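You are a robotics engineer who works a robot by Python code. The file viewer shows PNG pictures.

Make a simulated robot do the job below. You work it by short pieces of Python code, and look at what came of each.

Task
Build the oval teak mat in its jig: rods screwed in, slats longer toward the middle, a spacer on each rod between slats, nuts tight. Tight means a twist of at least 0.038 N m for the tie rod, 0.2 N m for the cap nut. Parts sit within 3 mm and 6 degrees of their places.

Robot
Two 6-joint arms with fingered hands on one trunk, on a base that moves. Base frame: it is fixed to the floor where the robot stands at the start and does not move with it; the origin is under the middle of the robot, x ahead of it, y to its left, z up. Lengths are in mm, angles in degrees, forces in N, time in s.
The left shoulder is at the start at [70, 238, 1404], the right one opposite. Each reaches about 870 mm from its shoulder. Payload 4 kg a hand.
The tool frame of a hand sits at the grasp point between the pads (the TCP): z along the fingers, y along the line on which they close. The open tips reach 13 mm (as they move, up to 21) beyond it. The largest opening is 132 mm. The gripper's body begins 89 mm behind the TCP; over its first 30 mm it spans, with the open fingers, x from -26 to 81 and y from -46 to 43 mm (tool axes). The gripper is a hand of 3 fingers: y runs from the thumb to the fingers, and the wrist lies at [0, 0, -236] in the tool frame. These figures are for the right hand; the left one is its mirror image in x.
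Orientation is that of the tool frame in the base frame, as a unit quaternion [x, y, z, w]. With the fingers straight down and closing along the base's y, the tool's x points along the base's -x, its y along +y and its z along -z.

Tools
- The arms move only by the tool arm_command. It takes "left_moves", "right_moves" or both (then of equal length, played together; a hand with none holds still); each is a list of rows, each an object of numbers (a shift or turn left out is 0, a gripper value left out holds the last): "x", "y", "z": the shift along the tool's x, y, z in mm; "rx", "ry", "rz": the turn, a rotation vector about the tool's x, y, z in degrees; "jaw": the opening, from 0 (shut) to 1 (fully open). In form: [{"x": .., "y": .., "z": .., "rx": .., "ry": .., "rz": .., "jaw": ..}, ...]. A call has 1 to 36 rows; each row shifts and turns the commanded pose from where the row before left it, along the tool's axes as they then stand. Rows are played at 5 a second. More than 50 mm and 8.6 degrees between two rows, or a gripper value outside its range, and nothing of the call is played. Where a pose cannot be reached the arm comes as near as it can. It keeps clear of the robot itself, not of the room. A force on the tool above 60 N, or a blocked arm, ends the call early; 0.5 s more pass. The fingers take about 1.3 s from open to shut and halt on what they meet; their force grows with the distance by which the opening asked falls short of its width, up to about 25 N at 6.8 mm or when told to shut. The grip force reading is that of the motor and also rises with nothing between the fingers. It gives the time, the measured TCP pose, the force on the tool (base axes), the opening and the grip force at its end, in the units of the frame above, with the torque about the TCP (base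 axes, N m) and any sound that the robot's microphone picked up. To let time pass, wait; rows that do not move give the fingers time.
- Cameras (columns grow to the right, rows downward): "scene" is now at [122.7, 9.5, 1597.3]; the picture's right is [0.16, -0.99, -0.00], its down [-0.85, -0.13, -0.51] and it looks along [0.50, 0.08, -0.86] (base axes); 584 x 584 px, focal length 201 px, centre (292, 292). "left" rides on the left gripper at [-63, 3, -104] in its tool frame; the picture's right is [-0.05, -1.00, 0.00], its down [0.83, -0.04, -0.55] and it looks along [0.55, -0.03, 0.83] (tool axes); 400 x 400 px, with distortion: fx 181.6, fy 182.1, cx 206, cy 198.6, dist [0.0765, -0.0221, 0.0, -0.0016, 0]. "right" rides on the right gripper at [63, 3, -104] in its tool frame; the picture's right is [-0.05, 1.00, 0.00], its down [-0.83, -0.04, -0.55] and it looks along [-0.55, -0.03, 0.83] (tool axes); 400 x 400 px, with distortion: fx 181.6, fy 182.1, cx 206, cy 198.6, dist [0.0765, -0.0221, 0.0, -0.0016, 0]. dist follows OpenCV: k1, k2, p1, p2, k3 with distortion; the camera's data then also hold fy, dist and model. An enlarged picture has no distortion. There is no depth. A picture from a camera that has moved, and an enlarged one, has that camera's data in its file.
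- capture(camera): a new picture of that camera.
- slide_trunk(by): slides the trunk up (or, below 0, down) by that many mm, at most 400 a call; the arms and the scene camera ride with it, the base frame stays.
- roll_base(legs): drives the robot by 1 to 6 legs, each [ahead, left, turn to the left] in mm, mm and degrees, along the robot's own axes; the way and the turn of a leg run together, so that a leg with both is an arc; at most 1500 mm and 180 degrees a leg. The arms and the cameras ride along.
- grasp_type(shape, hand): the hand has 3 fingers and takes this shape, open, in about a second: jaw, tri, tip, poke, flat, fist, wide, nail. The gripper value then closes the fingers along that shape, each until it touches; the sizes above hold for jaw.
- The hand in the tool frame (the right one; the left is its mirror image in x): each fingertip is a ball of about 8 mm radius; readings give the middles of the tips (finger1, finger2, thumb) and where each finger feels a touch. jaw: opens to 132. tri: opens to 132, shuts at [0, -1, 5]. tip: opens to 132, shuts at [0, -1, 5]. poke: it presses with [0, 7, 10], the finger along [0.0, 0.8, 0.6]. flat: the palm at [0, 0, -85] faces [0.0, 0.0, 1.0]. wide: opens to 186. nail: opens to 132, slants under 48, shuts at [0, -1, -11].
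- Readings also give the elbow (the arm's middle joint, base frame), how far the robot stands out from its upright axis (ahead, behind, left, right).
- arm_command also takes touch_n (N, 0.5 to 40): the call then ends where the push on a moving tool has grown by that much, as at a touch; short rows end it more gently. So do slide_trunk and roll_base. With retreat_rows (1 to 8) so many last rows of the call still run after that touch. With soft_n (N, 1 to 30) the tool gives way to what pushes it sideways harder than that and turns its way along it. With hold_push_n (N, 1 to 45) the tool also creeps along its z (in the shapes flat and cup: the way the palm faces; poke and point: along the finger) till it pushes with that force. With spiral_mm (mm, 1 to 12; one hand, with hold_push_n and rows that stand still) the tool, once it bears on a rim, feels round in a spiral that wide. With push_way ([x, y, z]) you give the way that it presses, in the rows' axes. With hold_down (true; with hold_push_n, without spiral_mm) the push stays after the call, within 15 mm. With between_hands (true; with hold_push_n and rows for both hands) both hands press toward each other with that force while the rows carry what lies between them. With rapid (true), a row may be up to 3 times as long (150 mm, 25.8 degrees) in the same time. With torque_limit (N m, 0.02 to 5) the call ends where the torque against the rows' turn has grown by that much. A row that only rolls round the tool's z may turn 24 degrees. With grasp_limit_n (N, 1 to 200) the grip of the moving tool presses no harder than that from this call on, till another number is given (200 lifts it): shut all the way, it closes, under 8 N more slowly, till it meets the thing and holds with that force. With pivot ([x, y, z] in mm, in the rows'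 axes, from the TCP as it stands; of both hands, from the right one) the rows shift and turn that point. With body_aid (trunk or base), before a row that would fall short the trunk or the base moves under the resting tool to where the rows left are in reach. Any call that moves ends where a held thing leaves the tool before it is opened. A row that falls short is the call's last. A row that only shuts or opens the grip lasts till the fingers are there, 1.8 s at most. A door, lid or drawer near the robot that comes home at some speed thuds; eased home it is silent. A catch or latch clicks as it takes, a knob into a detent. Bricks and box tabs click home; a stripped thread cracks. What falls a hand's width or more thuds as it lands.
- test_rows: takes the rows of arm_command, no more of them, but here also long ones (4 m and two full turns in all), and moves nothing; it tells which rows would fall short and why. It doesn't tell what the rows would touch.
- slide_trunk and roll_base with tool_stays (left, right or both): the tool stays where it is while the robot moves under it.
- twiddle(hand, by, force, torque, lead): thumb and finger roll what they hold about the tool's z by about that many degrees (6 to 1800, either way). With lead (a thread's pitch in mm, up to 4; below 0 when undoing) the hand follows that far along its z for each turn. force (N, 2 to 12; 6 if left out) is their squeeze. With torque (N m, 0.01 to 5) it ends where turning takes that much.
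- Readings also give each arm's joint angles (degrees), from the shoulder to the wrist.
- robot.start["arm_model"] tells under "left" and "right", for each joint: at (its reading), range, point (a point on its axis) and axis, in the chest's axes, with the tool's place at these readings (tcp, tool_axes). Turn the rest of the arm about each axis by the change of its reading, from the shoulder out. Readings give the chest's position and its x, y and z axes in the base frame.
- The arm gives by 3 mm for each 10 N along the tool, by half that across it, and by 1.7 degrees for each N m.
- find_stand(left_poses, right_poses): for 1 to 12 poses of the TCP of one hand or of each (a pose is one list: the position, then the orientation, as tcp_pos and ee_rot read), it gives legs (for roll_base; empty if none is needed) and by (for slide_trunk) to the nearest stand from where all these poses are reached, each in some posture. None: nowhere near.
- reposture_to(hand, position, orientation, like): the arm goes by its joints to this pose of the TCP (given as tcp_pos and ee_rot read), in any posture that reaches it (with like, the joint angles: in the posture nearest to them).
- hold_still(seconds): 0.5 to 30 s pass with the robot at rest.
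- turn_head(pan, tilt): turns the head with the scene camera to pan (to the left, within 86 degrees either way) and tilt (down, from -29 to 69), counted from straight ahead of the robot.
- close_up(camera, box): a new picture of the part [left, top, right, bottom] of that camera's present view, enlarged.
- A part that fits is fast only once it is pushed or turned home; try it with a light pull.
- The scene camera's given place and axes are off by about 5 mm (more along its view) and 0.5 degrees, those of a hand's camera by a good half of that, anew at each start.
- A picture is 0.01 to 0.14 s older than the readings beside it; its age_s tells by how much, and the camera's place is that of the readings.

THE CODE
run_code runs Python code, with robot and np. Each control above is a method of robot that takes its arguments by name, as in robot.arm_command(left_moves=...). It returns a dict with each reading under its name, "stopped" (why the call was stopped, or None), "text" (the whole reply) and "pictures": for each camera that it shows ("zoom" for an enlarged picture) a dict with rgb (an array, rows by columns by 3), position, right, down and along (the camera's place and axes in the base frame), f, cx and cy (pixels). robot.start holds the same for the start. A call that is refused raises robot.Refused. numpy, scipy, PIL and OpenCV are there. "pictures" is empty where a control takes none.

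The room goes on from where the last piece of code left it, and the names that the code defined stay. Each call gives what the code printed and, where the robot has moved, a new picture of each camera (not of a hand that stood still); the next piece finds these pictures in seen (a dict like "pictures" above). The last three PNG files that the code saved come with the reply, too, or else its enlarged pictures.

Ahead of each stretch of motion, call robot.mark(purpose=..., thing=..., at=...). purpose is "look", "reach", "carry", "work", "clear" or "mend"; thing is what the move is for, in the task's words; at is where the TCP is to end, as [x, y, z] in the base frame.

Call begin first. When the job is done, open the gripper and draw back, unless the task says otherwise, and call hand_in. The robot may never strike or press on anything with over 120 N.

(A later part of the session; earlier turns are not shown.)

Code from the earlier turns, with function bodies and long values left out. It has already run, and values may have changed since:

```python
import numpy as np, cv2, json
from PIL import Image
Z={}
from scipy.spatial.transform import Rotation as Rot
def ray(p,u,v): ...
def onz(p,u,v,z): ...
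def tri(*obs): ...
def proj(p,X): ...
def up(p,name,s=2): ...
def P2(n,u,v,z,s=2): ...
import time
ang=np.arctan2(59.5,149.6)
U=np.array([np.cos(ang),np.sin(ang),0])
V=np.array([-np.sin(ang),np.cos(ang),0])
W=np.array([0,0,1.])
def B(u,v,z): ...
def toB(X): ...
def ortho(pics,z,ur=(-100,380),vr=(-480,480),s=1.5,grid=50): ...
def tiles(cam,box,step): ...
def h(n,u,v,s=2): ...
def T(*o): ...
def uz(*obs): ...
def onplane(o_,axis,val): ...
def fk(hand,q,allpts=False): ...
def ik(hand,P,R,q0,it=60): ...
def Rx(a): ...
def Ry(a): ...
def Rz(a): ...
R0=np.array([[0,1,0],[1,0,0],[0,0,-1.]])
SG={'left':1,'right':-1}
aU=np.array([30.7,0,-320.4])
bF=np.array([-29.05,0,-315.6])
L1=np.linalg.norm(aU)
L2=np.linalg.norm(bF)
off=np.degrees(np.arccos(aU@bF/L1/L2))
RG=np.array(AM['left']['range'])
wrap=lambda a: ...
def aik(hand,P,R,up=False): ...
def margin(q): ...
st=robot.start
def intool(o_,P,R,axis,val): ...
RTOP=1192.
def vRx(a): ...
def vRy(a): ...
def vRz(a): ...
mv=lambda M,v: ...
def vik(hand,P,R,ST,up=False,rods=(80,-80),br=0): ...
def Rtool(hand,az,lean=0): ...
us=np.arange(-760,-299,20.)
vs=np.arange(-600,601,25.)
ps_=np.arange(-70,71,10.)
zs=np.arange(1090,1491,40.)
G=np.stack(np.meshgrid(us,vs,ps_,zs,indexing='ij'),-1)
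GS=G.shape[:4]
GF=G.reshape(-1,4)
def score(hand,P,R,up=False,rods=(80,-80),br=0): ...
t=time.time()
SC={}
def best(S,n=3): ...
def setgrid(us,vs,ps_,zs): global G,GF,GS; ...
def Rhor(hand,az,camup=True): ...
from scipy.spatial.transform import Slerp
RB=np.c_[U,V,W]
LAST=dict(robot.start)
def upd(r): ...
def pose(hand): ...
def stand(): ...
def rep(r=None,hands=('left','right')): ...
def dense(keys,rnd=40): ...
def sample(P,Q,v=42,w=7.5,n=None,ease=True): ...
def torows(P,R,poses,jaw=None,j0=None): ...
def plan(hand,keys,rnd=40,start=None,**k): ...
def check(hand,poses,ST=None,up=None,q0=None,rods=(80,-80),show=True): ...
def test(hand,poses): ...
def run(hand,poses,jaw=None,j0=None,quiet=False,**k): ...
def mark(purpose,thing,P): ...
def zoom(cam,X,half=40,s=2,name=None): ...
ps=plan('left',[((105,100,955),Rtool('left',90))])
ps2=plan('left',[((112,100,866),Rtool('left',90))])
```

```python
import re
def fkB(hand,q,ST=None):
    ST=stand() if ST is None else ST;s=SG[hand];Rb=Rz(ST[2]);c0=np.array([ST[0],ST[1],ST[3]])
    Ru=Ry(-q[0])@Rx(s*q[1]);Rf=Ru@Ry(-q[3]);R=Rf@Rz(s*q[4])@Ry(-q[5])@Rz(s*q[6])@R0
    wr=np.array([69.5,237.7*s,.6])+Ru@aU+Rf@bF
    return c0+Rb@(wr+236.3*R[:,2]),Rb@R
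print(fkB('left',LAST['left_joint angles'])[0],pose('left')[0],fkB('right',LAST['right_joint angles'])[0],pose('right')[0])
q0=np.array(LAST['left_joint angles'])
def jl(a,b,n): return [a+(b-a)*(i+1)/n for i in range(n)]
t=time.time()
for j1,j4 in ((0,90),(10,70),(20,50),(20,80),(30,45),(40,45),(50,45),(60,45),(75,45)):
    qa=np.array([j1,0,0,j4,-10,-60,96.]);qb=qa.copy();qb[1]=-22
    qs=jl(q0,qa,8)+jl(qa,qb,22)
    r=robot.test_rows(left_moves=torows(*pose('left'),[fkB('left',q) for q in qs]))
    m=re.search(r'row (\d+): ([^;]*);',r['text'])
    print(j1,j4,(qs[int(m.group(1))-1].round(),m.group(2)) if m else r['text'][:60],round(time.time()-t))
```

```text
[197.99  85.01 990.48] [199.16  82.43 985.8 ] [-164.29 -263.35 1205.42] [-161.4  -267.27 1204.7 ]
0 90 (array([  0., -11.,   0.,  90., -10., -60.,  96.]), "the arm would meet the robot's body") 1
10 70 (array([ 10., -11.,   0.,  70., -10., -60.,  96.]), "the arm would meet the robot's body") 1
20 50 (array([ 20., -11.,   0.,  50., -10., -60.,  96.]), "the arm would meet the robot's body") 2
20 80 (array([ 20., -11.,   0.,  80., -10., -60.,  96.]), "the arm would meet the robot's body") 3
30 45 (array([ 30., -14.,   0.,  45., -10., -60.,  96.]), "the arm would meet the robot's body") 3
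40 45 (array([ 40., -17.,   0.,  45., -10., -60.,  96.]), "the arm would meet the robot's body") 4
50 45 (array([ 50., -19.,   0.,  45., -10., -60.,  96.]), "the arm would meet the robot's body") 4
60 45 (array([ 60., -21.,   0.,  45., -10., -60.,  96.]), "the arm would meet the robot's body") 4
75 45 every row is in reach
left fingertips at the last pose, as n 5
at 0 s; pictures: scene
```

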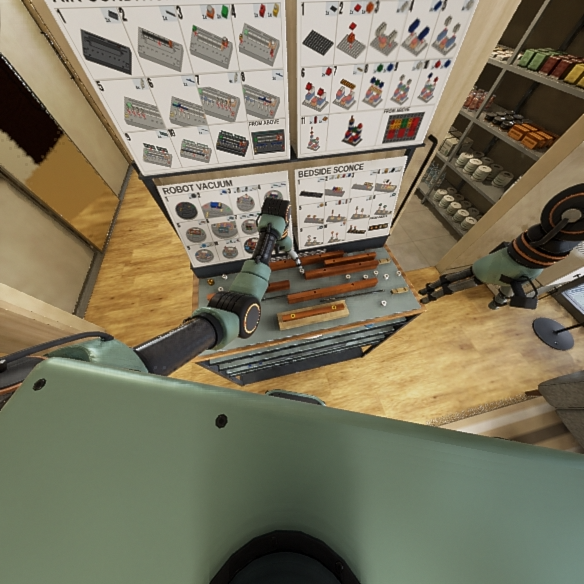

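```python
_vik=vik
def vik(hand,P,R,ST,up=False,rods=(80,-80),br=0):
    q,m,cl=_vik(hand,P,R,ST,up,rods,br)
    lim=np.interp(q[:,0],[20,30,40,50,60,75],[-10,-13,-16,-18,-20,-22.5])
    return q,np.minimum(m,(q[:,1]-lim)*1.5),cl
setgrid(np.arange(-740,-379,15.),np.arange(-150,251,15.),np.array([0.]),np.arange(1310,1491,20.))
holder,tw='left','right';rv=80
Tw=np.minimum(score(tw,(0,rv,1185),Rtool(tw,0),rods=()),score(tw,(0,rv,1235),Rtool(tw,0),rods=()))
for zh in (1075,):
  for az in (30,40,50,60,70):
    R=Rhor(holder,-az,False)
    H=score(holder,(0,rv,zh),R,rods=());S=np.minimum(H,Tw);b=best(S,1)[0];ST=np.array([b[0]],float)
    print(zh,az,b,vik(holder,np.array((0,rv,zh),float),R,ST)[0][0].round(),vik(tw,np.array((0,rv,1185),float),Rtool(tw,0),ST)[0][0].round())
setgrid(np.arange(-640,-339,20.),np.arange(-150,251,20.),np.arange(-40,11,10.),np.arange(1310,1491,20.))
S=np.minimum(score('left',(112,100,870),Rtool('left',90),rods=()),score('left',(112,100,1000),Rtool('left',90),rods=()))
print(best(S,8))
```

```text
1075 30 ([-650, 75, 0, 1490], -5.9) [ 10. -14.   0.  64. 108. -28. 145.] [ 69. -23.   0.  26.  -8. -97. -69.]
1075 40 ([-650, 90, 0, 1490], -1.9) [ 14. -11.   0.  58. 102. -38. 152.] [  66.  -22.    0.   32.   -9. -100.  -71.]
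1075 50 ([-665, 120, 0, 1490], 1.7) [ 26. -10.   0.  42. 103. -47. 149.] [ 68. -19.   0.  28.  -7. -98. -73.]
1075 60 ([-665, 135, 0, 1450], 5.0) [ 30.  -9.   0.  43.  94. -55. 160.] [  68.  -18.    0.   36.   -7. -105.  -75.]
1075 70 ([-665, 120, 0, 1430], 3.0) [ 39.  -5.   0.  32.  94. -67. 160.] [  72.  -19.    0.   32.   -6. -105.  -73.]
[([-480, -70, -30, 1490], 20.9), ([-500, 30, -40, 1490], 20.8), ([-460, -70, -30, 1490], 20.7), ([-480, 30, -40, 1490], 20.5), ([-460, 30, -40, 1490], 20.3), ([-500, 30, -40, 1470], 19.6), ([-500, 50, -40, 1490], 19.5), ([-460, -70, -30, 1470], 19.5)]
at 0 s; pictures: none, as the robot has not moved
```

```python
def leg_to(u,v,psi):
    """leg (arc) that ends at the bench-frame stand"""
    s=stand();d=Rz(s[2]).T@np.array([u-s[0],v-s[1],0]);th=np.radians(psi-s[2])
    if abs(th)<1e-3: return [float(d[0]),float(d[1]),0.]
    A=np.array([[np.sin(th),np.cos(th)-1],[1-np.cos(th),np.sin(th)]])/th
    a=np.linalg.solve(A,d[:2]);return [float(a[0]),float(a[1]),float(np.degrees(th))]
for ST in ([-460,60,-21.7,1450],[-480,60,-21.7,1450],[-490,30,-21.7,1450],[-480,-20,-10,1450],[-470,-60,0,1450]):
    print(ST,[(lambda r:(r[0][0].round(),r[1].round(1)[0]))(vik('left',np.array((112,100,z),float),Rtool('left',90),np.array([ST],float),rods=())) for z in (866,1100)])
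Z['l7']=robot.close_up(camera='left',box=[280,220,400,340])['pictures']['zoom']
```

```text
[-460, 60, -21.7, 1450] [(array([ 19.,   1.,   0.,  66.,   1., -85.,  21.]), np.float64(17.0)), (array([  27.,    2.,    0.,   98.,    2., -125.,   22.]), np.float64(-10.0))]
[-480, 60, -21.7, 1450] [(array([ 24.,   2.,   0.,  59.,   2., -83.,  21.]), np.float64(17.2)), (array([  30.,    3.,    0.,   93.,    3., -123.,   22.]), np.float64(-8.1))]
[-490, 30, -21.7, 1450] [(array([ 23.,   6.,   0.,  59.,   5., -83.,  19.]), np.float64(17.1)), (array([  30.,    9.,    0.,   93.,    9., -123.,   22.]), np.float64(-7.7))]
[-480, -20, -10, 1450] [(array([ 30.,  -2.,   0.,  49.,  -2., -79.,  11.]), np.float64(12.0)), (array([  34.,   -3.,    0.,   86.,   -2., -120.,   10.]), np.float64(-5.1))]
[-470, -60, 0, 1450] [(array([ 38.,  -7.,   0.,  35.,  -6., -73.,   6.]), np.float64(5.0)), (array([  38.,  -11.,    0.,   78.,  -10., -116.,    2.]), np.float64(-1.5))]
at 0 s; pictures: 052_zoom.png
```

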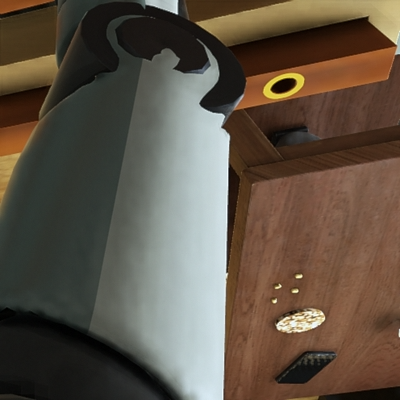

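```python
print([toB(onz(Z['l7'],243,170,z)) for z in (450,720,760)])
mark('reach','tie rod',(112,100,1030))
rep(robot.roll_base(legs=[leg_to(-480,60,-21.7)]))
rep(robot.slide_trunk(by=46))
```

```text
[array([-854.5 , -404.99,  450.  ]), array([-386.02, -208.41,  720.  ]), array([-316.61, -179.29,  760.  ])]
stopped: None | t 2.0
left P [132.01 -44.75 985.2 ] z [-0.  0. -1.] x [-0.93  0.37  0.  ] F [ 0.24  0.87 -0.6 ] M [ 0.01  0.03 -0.02] open 132.1 grip 0.0 q [39.5, -12.5, 0.0, 63.0, -9.9, -103.0, 95.8]
right P [-230.05 -393.33 1203.5 ] z [-0.  0. -1.] x [-0.93  0.37  0.  ] F [ 0.47 -0.72 -0.1 ] M [ 0.04  0.02 -0.04] open 131.6 grip 0.2 q [-16.8, 146.1, 0.0, 126.2, -48.6, 45.2, 117.5]
stand [-483.13   58.92  -21.69 1404.4 ]
stopped: None | t 3.2
left P [ 132.26  -44.1  1032.  ] z [-0.  0. -1.] x [-0.93  0.37  0.  ] F [0.24 0.87 0.  ] M [-0.04  0.01  0.03] open 132.1 grip 0.0 q [39.5, -12.5, 0.0, 63.0, -9.9, -103.0, 95.8]
right P [-229.44 -393.68 1250.2 ] z [-0.  0. -1.] x [-0.93  0.37  0.  ] F [-0.11  0.26 -0.5 ] M [0.   0.   0.03] open 131.6 grip 0.0 q [-16.8, 146.2, 0.0, 126.0, -48.4, 45.4, 117.3]
stand [-483.05   59.11  -21.69 1448.5 ]
at 3 s; pictures: scene, right, left
```

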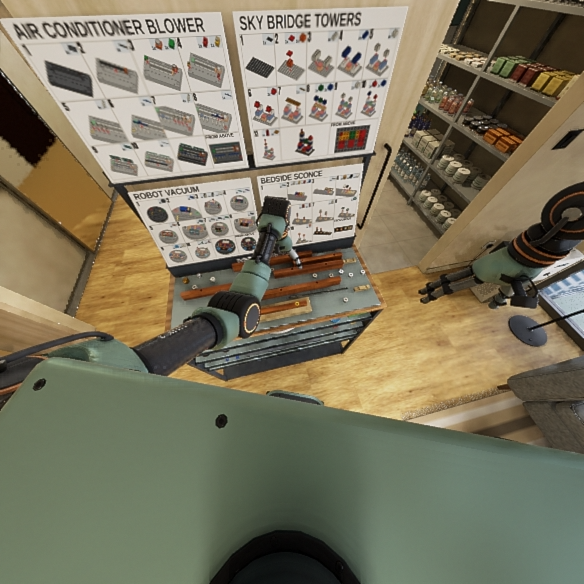

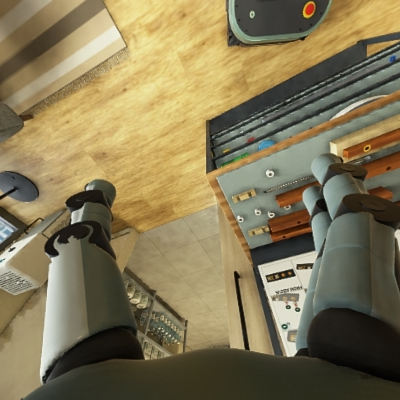

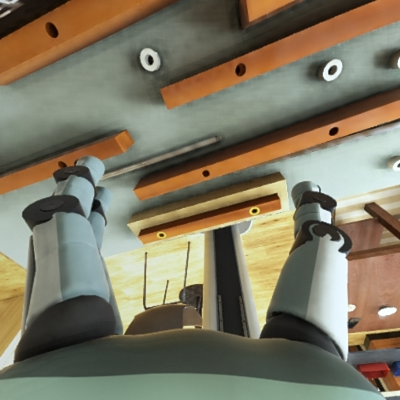

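```python
Z['l8']=robot.close_up(camera='left',box=[280,170,400,290])['pictures']['zoom'];up(Z['l8'],'a.png')
Z['l9']=robot.close_up(camera='left',box=[100,210,280,390])['pictures']['zoom'];up(Z['l9'],'b.png')
TL2=tiles('left',[0,0,400,250],104)
Image.fromarray(ortho(TL2,905.5)).save('c.png')
```

```text
Traceback (most recent call last):
  File "code22", line 4, in <module>
    TL2=tiles('left',[0,0,400,250],104)
  File "code7", line 32, in tiles
    out.append(robot.close_up(camera=cam,box=[x,y,x+step,y+step])['pictures']['zoom'])
               ~~~~~~~~~~~~~~^^^^^^^^^^^^^^^^^^^^^^^^^^^^^^^^^^^^
Refused: 404 is not a number from 0 to 400
at 3 s; pictures: a.png, b.png
```

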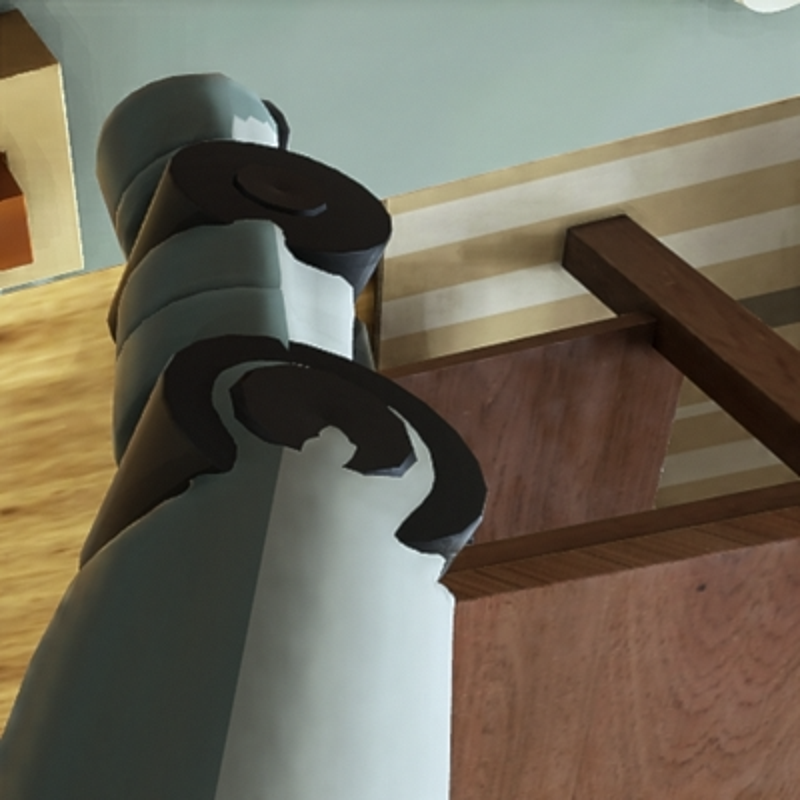

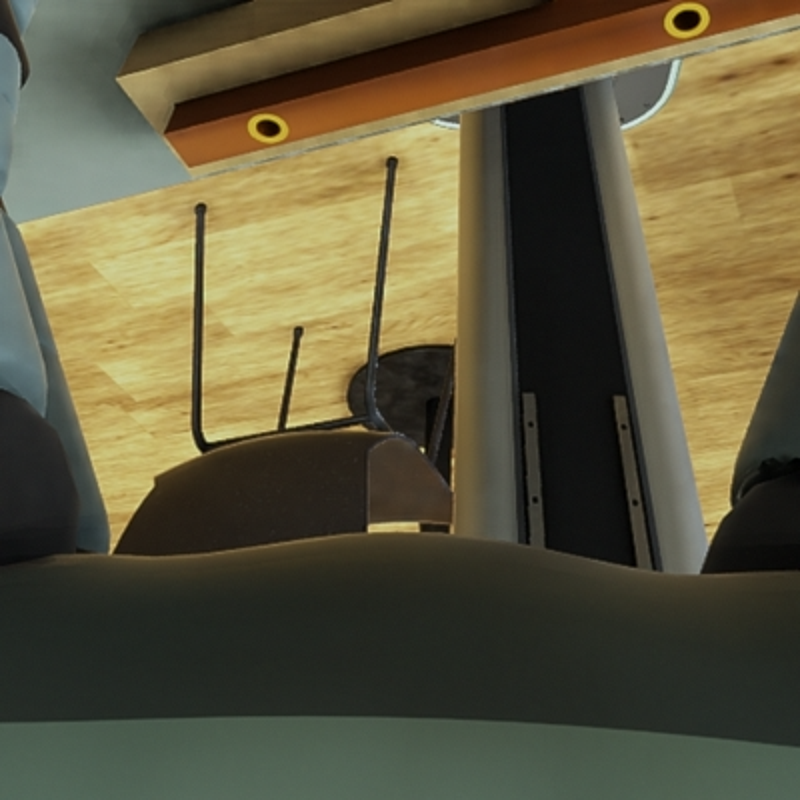

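```python
print('table leg',toB(onz(*h('l8',568,230),0)),'chair feet',[toB(onz(*h('l9',*p),0)) for p in [(200,208),(392,160),(298,330)]],'round',toB(onz(*h('l9',420,345),0)))
print('table top edge',uz(h('l8',600,582),(Z['l7'],300,168)))
def tiles(cam,box,step):
    out=[];n=584 if cam=='scene' else 400
    for y in range(box[1],box[3],step-4):
        for x in range(box[0],box[2],step-4):
            x=min(x,n-step);y=min(y,n-step)
            out.append(robot.close_up(camera=cam,box=[x,y,x+step,y+step])['pictures']['zoom'])
    return out
TL2=tiles('left',[0,0,400,250],104)
Image.fromarray(ortho(TL2,905.5)).save('a.png');Image.fromarray(ortho(TL2,869.5)).save('b.png')
TS2=tiles('scene',[160,225,390,330],90);Image.fromarray(ortho(TS2,877.5)).save('c.png')
```

```text
table leg [-952.14 -912.06    0.  ] chair feet [array([-925.3 ,  907.54,    0.  ]), array([-919.86,  476.46,    0.  ]), array([-1385.92,   902.03,     0.  ])] round [-1536.18   649.61     0.  ]
table top edge [-1165.48   288.08]
at 3 s; pictures: a.png, b.png, c.png
```

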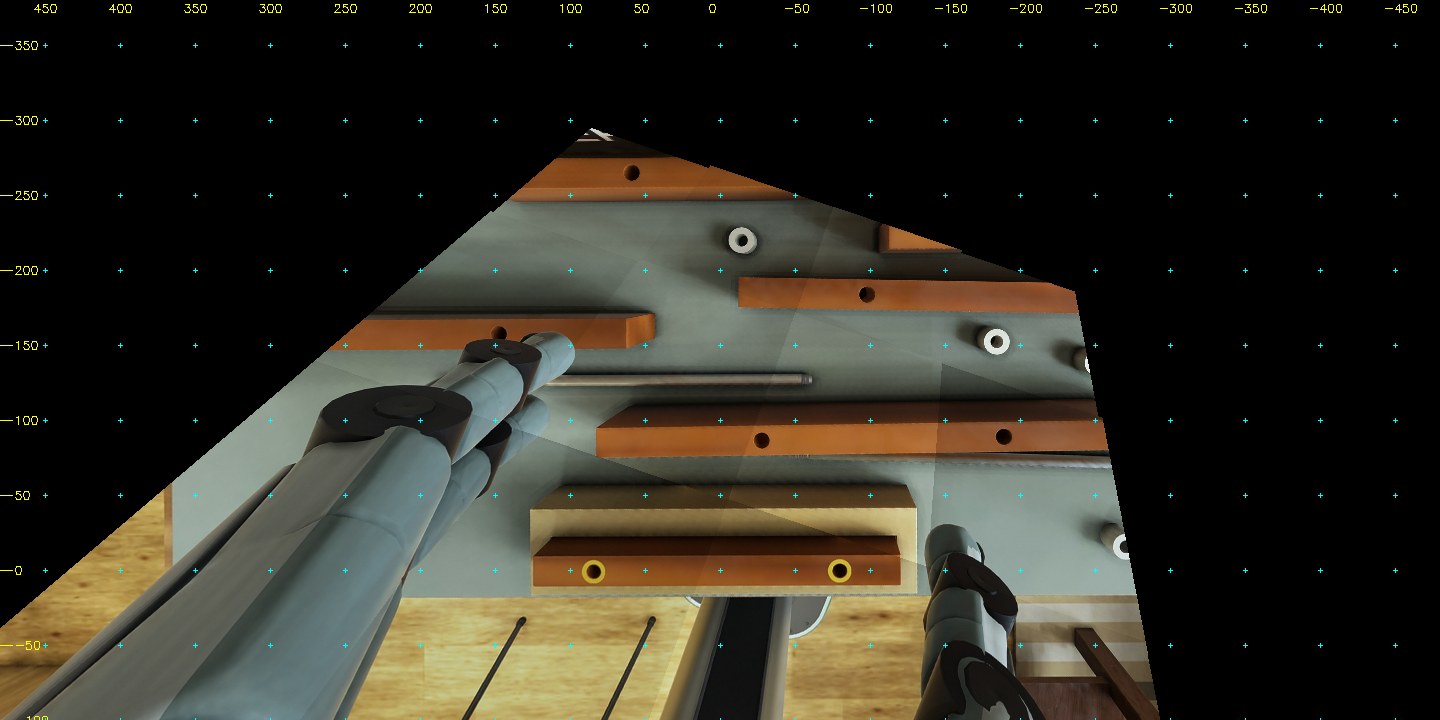

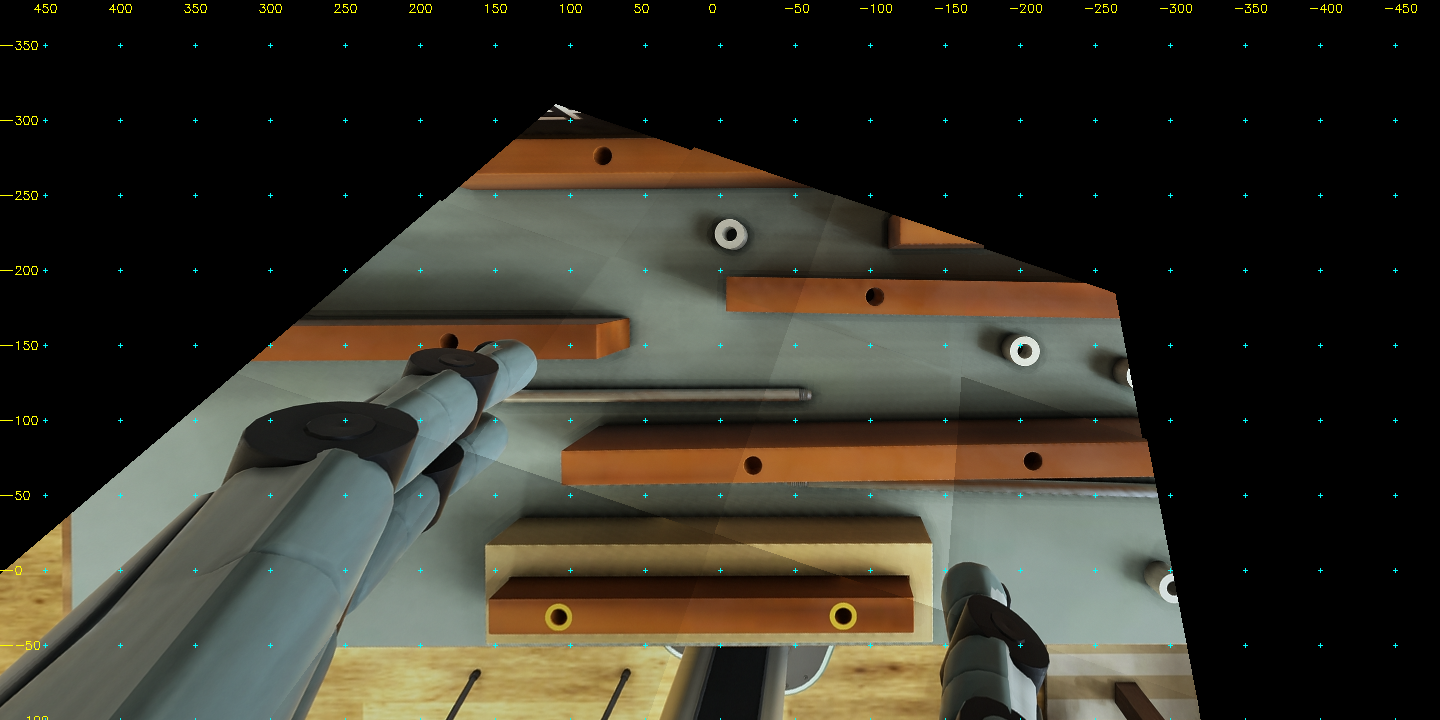

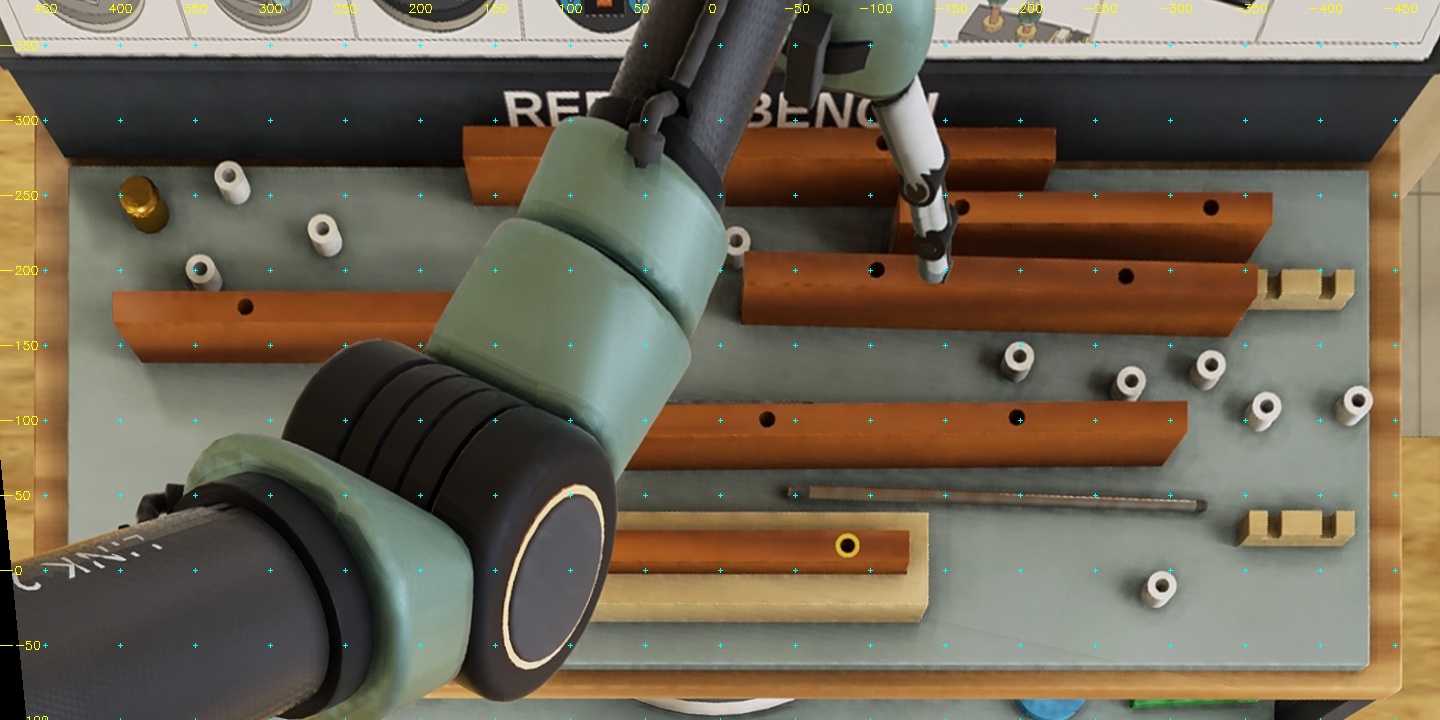

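```python
ps=plan('left',[((110,100,935),Rtool('left',90))]);check('left',ps,rods=());test('left',ps)
mark('reach','tie rod',(110,100,935))
r=robot.grasp_type(shape='nail',hand='left');upd(r);print(r['left_fingertips'],r['left_opening'])
ps=plan('left',[((110,100,935),Rtool('left',90))])
r=run('left',ps,jaw=20/132,j0=1);print(r['left_fingertips'])
Z['f1']=robot.close_up(camera='left',box=[80,90,330,340])['pictures']['zoom'];up(Z['f1'],'a.png')
```

```text
left 11 rows; min margin 6.5 (row 0) clearance 85, max jump 8; end q [ 22.   3.   0.  74.   2. -96.  21.]
every row is in reach
left fingertips at the last pose, as now bent (base frame): [[589.0, 131.0, 931.0], [580.0, 153.0, 931.0], [446.0, 87.0, 932.0]]
[[-12.1, 73.5, 5.1], [11.6, 74.4, 5.1], [0.2, -75.3, 3.8]] 132.1
stopped: None | t 7.3
left joints allow a turn about the tool's z of: [190.0, -150.0]
left P [111.09 100.99 936.8 ] z [-0.  0. -1.] x [0. 1. 0.] F [ 0.11  0.82 -1.  ] M [0.02 0.   0.  ] open 19.2 grip 0.0 q [21.3, 2.7, 0.0, 76.4, 2.5, -97.8, 21.1]
stand [-483.05   59.11  -21.69 1449.4 ]
[[-12.5, 18.3, -11.0], [12.0, 18.3, -11.1], [-0.4, -19.3, -13.1]]
at 7 s; pictures: scene, left, a.png
```

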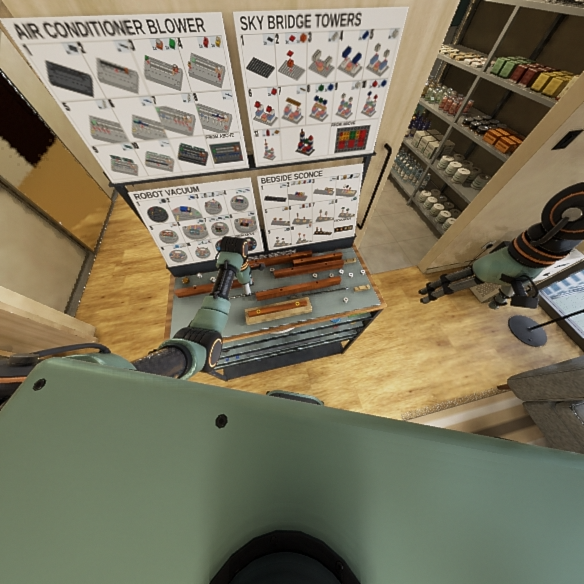

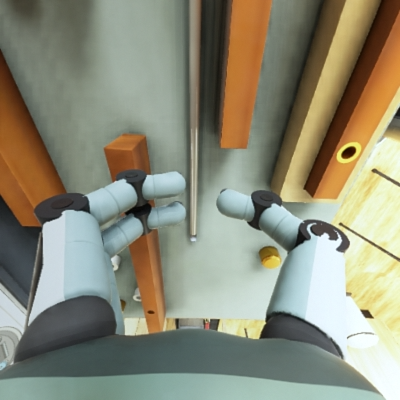

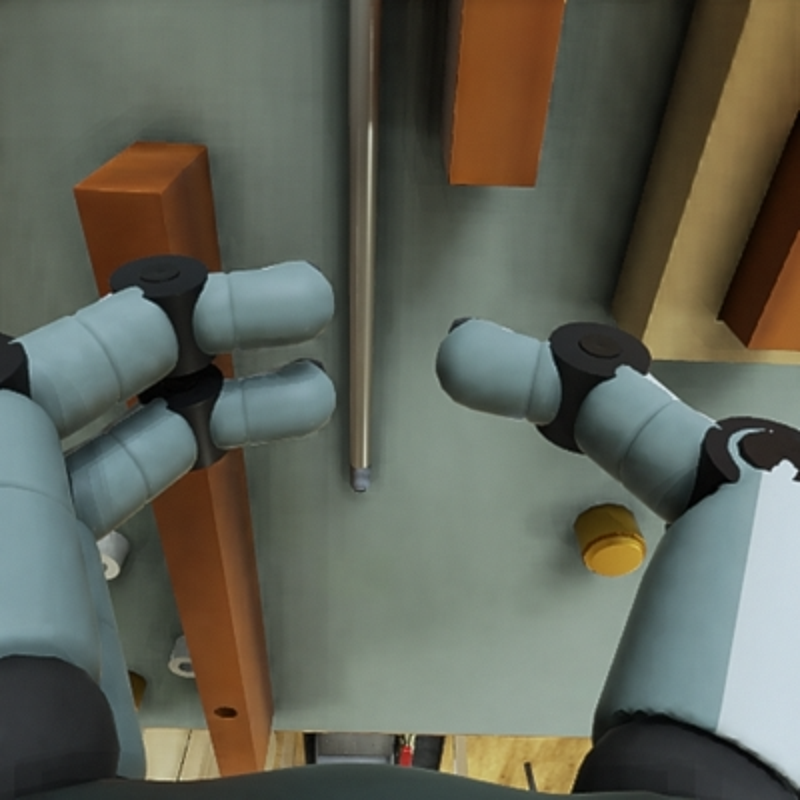

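```python
def tcp(hand): return np.array(LAST[hand+'_tcp_pos'],float),Rot.from_quat(LAST[hand+'_ee_rot']).as_matrix()
PL,RL=tcp('left')
pl=seen['left'];print('cam in tool',RL.T@(pl['position']-PL),RL.T@pl['right'],RL.T@pl['along'])
print('f DIP',intool(h('f1',160,272),PL,RL,0,-22),'f PIP',intool((pl,62,205),PL,RL,0,-23),'tip',intool(h('f1',295,302),PL,RL,0,-12))
print('f2 tip',intool(h('f1',301,397),PL,RL,0,12))
print('t DIP',intool(h('f1',600,345),PL,RL,0,-10),'t PIP',intool(h('f1',770,448),PL,RL,0,-11),'tip',intool(h('f1',478,365),PL,RL,0,0))
print('DIP edge',intool(h('f1',112,280),PL,RL,0,-21),intool(h('f1',208,266),PL,RL,0,-21))
# the open jaw, from the start picture
PL0=np.array(st['left_tcp_pos']);RL0=Rot.from_quat(st['left_ee_rot']).as_matrix();p0=st['pictures']['left']
print('open: DIP',intool((p0,73,172),PL0,RL0,0,-22),'PIP',intool((p0,53,205),PL0,RL0,0,-23),'t DIP',intool((p0,316,198),PL0,RL0,0,-10),'t PIP',intool((p0,325,236),PL0,RL0,0,-11))
print('rod',[toB(onz(*h('f1',*p),869.5)) for p in [(365,5),(363,250),(360,470),(360,490)]])
print('E',[toB(onz(*h('f1',*p),z)) for p,z in [((207,147),865.5),((135,142),865.5),((160,193),905.5),((76,189),905.5),((246,770),905.5)]])
print('A',[toB(onz(*h('f1',*p),z)) for p,z in [((449,184),905.5),((535,186),905.5)]])
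```

```text
cam in tool [ -63.16    2.13 -105.05] [-0.05 -1.    0.  ] [ 0.56 -0.03  0.83]
f DIP [-22.    35.6  -25.59] f PIP [-23.    49.07 -52.84] tip [-12.    17.89 -14.96]
f2 tip [ 12.    18.39 -10.85]
t DIP [-10.   -33.88 -21.06] t PIP [-11.   -49.48 -46.19] tip [  0.   -15.29 -14.15]
DIP edge [-21.    42.25 -26.91] [-21.    30.   -20.88]
open: DIP [-22.    62.16 -27.65] PIP [-23.    52.87 -54.15] t DIP [-10.   -59.52 -21.59] t PIP [-11.   -47.42 -51.74]
rod [array([121.73,  49.84, 869.5 ]), array([121.15, 116.13, 869.5 ]), array([120.8 , 211.56, 869.5 ]), array([120.64, 223.  , 869.5 ])]
E [array([166.77,  88.08, 865.5 ]), array([187.21,  87.74, 865.5 ]), array([166.95,  87.77, 905.5 ]), array([186.2 ,  87.82, 905.5 ]), array([175.24, 394.15, 905.5 ])]
A [array([ 99.99,  82.18, 905.5 ]), array([ 80.05,  81.61, 905.5 ])]
at 7 s; pictures: none, as the robot has not moved
```

```python
TS3=tiles('scene',[160,225,390,330],90)
Image.fromarray(np.vstack([ortho(TS2,905.5,ur=(-50,300)),ortho(TS3,905.5,ur=(-50,300))])).save('a.png')
TL3=tiles('left',[0,0,400,340],104)
Image.fromarray(ortho(TL3,905.5)).save('b.png')
```

```text
at 7 s; pictures: a.png, b.png
```

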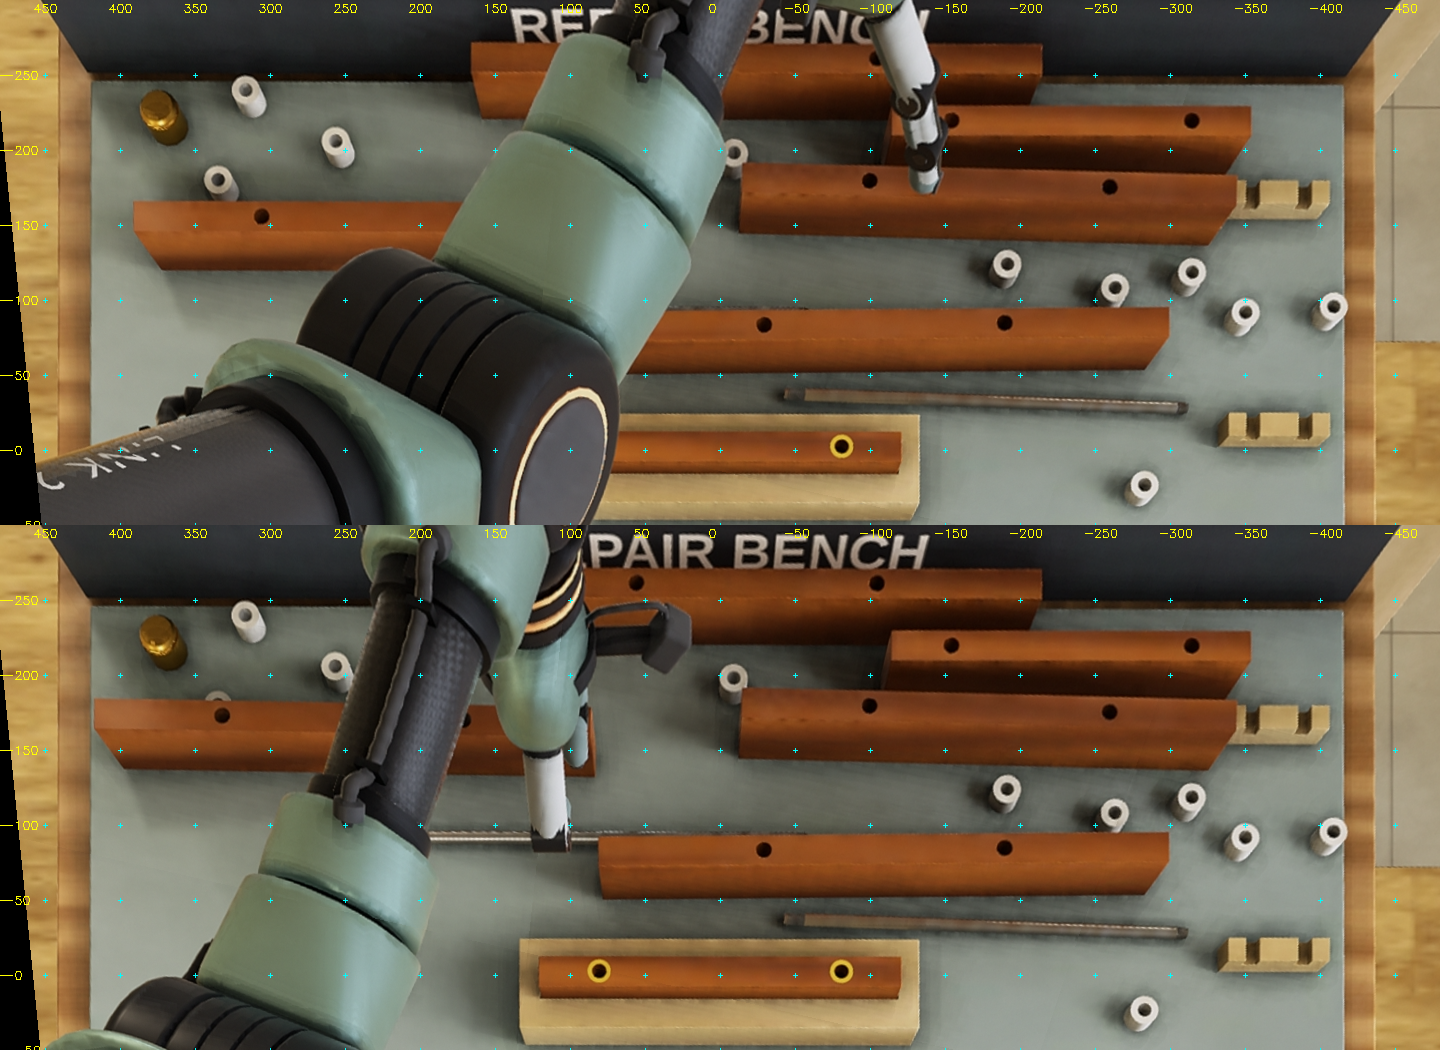

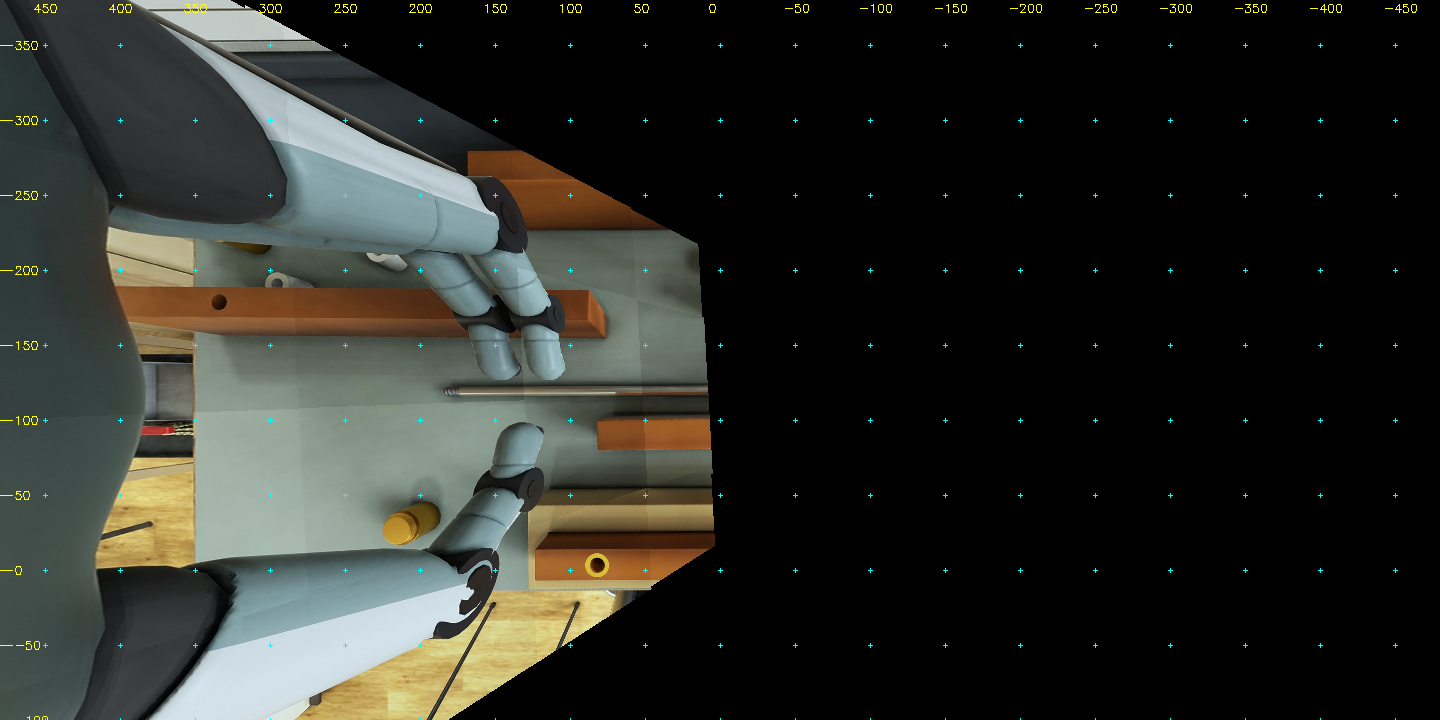

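```python
def draw(p,s=2,spheres=(),circles=(),lines=(),pts=(),name='a.png'):
    im=cv2.resize(p['rgb'],None,fx=s,fy=s,interpolation=cv2.INTER_CUBIC).copy()
    px=lambda X:((np.atleast_2d(proj(p,X))+.5)*s-.5)
    def poly(X,col,closed): cv2.polylines(im,[np.round(px(X)*16).astype(np.int32)],closed,col,1,cv2.LINE_AA,4)
    t=np.linspace(0,2*np.pi,48)[:,None]
    def circ(c,n,r):
        n=n/np.linalg.norm(n);a=np.cross(n,[.3,.5,.8]);a/=np.linalg.norm(a);return c+r*(np.cos(t)*a+np.sin(t)*np.cross(n,a))
    for c,r in spheres: poly(circ(c,c-p['position'],r),(255,0,0),True)
    for c,n,r in circles: poly(circ(np.array(c,float),np.array(n,float),r),(0,255,0),True)
    for a,b in lines: poly(np.linspace(a,b,20),(0,255,255),False)
    for c in pts: cv2.drawMarker(im,tuple(int(round(x)) for x in px(c)[0]),(255,0,255),cv2.MARKER_CROSS,9,1)
    if name: Image.fromarray(im).save(name)
    return im
def tips(hand):
    P,R=tcp(hand);return [P+R@np.array(t) for t in LAST[hand+'_fingertips']]
Z['f2']=robot.close_up(camera='left',box=[135,140,275,280])['pictures']['zoom']
draw(Z['f2'],3,spheres=[(t,8) for t in tips('left')]);
```

```text
at 7 s; pictures: a.png
```

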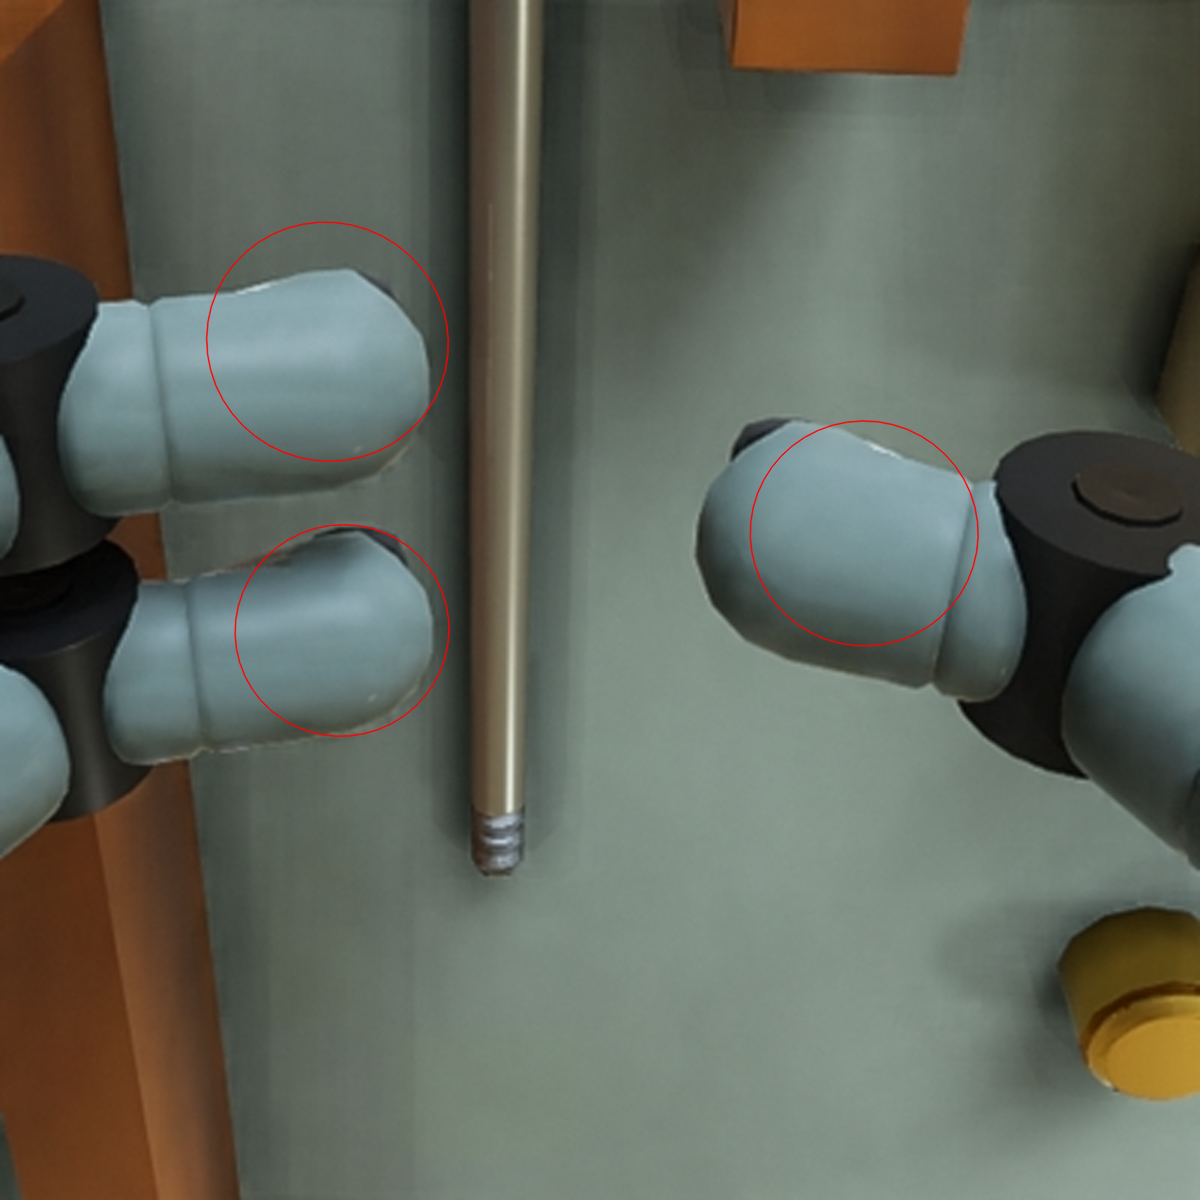

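```python
def rot(axis,deg): return Rot.from_rotvec(np.array(axis,float)*np.radians(deg)).as_matrix()
Rp=rot([0,1,0],-4)@Rtool('left',90)
print(Rp[:,2])
Pp=np.array([106.2,100,885.])+12*Rp[:,2]*np.array([1,1,0])
mark('reach','tie rod',(Pp[0],Pp[1],863))
ps=plan('left',[(Pp,Rp)],v=22);check('left',ps,rods=())
r=run('left',ps,jaw=36/132);print(r['left_fingertips'])
Z['f3']=robot.close_up(camera='left',box=[40,80,340,380])['pictures']['zoom'];draw(Z['f3'],3,spheres=[(t,8) for t in tips('left')]);
```

```text
[ 0.07  0.   -1.  ]
left 4 rows; min margin 17.3 (row 3) clearance 74, max jump 4; end q [ 19.   2.   0.  70.   0. -85.  21.]
stopped: None | t 8.6
left joints allow a turn about the tool's z of: [190.0, -150.0]
left P [105.87 100.06 884.3 ] z [ 0.07 -0.   -1.  ] x [-0.  1. -0.] F [-0.15  0.17  0.1 ] M [-0.01  0.02 -0.04] open 34.0 grip 0.0 q [17.5, 1.4, 0.0, 72.3, 0.0, -85.8, 21.4]
stand [-483.05   59.11  -21.69 1449.4 ]
[[-11.9, 26.7, -11.0], [12.4, 25.6, -10.8], [-0.2, -26.7, -12.3]]
at 9 s; pictures: scene, left, a.png
```

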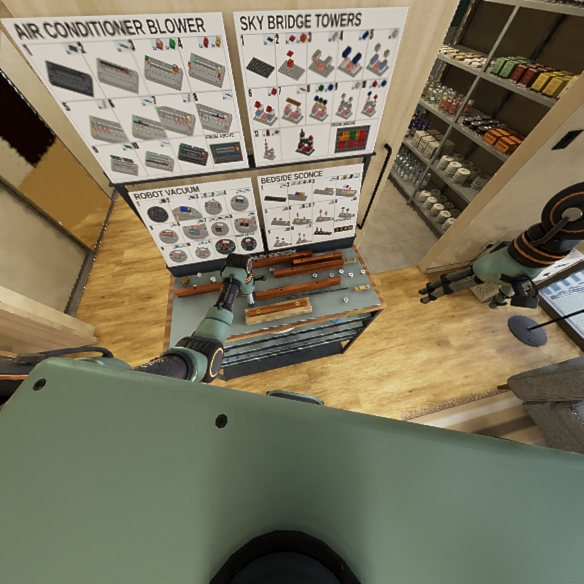

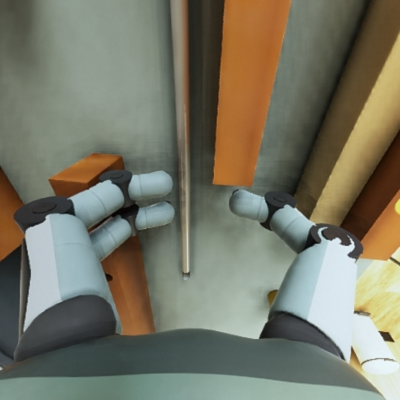

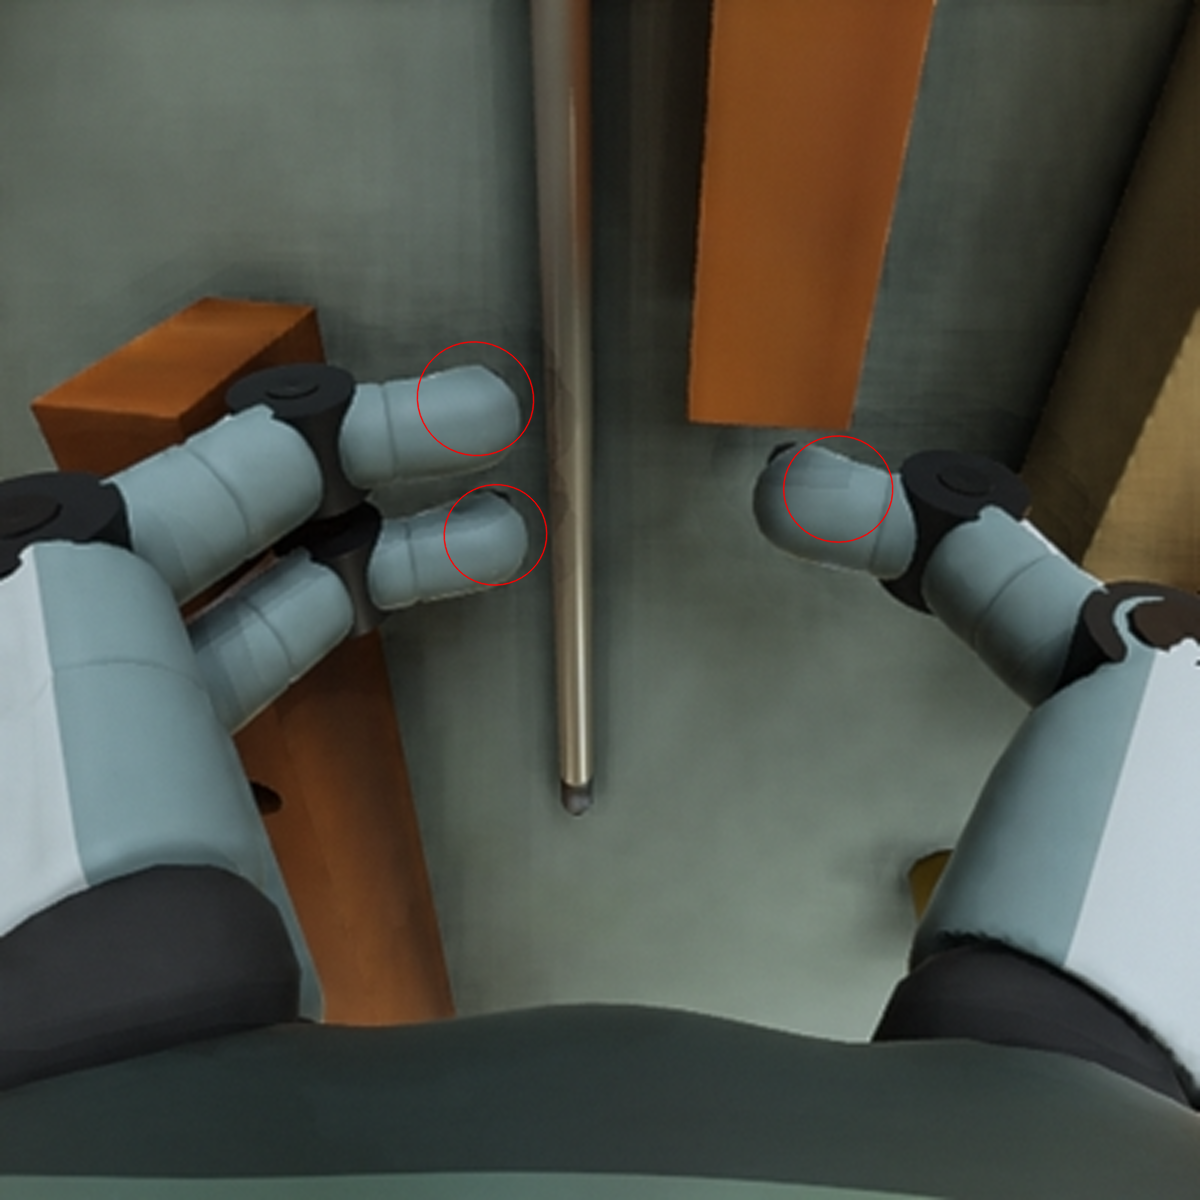

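```python
PL,RL=tcp('left')
g=lambda u,v:h('f3',u,v,3)
tb=lambda t:toB(PL+RL@t)
print('DIP',tb(intool(g(291,389),PL,RL,0,-21)),'PIP',tb(intool(g(25,515),PL,RL,0,-23)),'tip edge',tb(intool(g(520,415),PL,RL,0,-12)),tb(intool(g(527,540),PL,RL,0,12)))
print('rod',[toB(onz(*g(*p),869.5)) for p in [(561,5),(569,400),(577,780)]])
print('E',[toB(onz(*g(*p),z)) for p,z in [((315,308),865.5),((207,297),865.5),((180,418),905.5),((32,406),905.5)]])
print('A',[toB(onz(*g(*p),905.5)) for p in [(690,421),(850,429)]])
print(T(g(690,421),h('f1',449,184)),T(g(180,418),h('f1',160,193)),T(g(315,308),h('f1',207,147)),T(g(207,297),h('f1',135,142)))
```

```text
DIP [147.66  79.13 915.25] PIP [155.74  77.19 944.05] tip edge [124.56  88.09 901.03] [125.29 112.09 898.17]
rod [array([123.71,  41.07, 869.5 ]), array([123.43, 101.89, 869.5 ]), array([122.84, 214.23, 869.5 ])]
E [array([169.82,  89.63, 865.5 ]), array([189.48,  89.14, 865.5 ]), array([170.24,  90.33, 905.5 ]), array([190.96,  90.37, 905.5 ])]
A [array([101.29,  84.43, 905.5 ]), array([ 80.95,  83.71, 905.5 ])]
(array([101.19,  78.58, 916.29]), [0.1, 0.1]) (array([163.49,  84.84, 914.03]), [0.2, 0.2]) (array([163.02,  84.48, 877.98]), [0.0, 0.0]) (array([183.6 ,  85.49, 873.97]), [0.2, 0.2])
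at 9 s; pictures: none, as the robot has not moved
```

```python
P,R=pose('left')
ps=[(P+np.array([3,0,-6]),R),(P+np.array([4,0,-13]),R),(P+np.array([4,0,-19]),R),(P+np.array([4,0,-23]),R),(P+np.array([4,0,-27]),R)]
r=run('left',ps,touch_n=3);print(r['left_fingertips'],[k for k in r if 'touch' in k])
Z['f4']=robot.close_up(camera='left',box=[100,120,300,320])['pictures']['zoom'];draw(Z['f4'],2);
```

```text
stopped: stopped in row 4 (left hand): the force on the tool changed by as much as was asked; the commanded pose now lies on the row's line, as far along as the tool got | t 10.1
left joints allow a turn about the tool's z of: [190.0, -150.0] stopped in row 4 (left hand): the force on the tool changed by as much as was asked; the commanded pose now lies on the row's line, as far along as the tool got
left P [111.04  99.51 871.  ] z [ 0.07 -0.   -1.  ] x [-0.  1. -0.] F [-0.91  0.69  2.9 ] M [-0.    0.05 -0.03] open 35.9 grip 0.0 q [18.9, 1.6, 0.0, 67.8, 0.2, -82.8, 21.3]
stand [-483.05   59.11  -21.69 1450.3 ]
[[-11.9, 26.7, -11.0], [12.4, 25.6, -10.8], [-0.2, -26.7, -12.3]] ['left_touch']
at 10 s; pictures: scene, left, a.png
```

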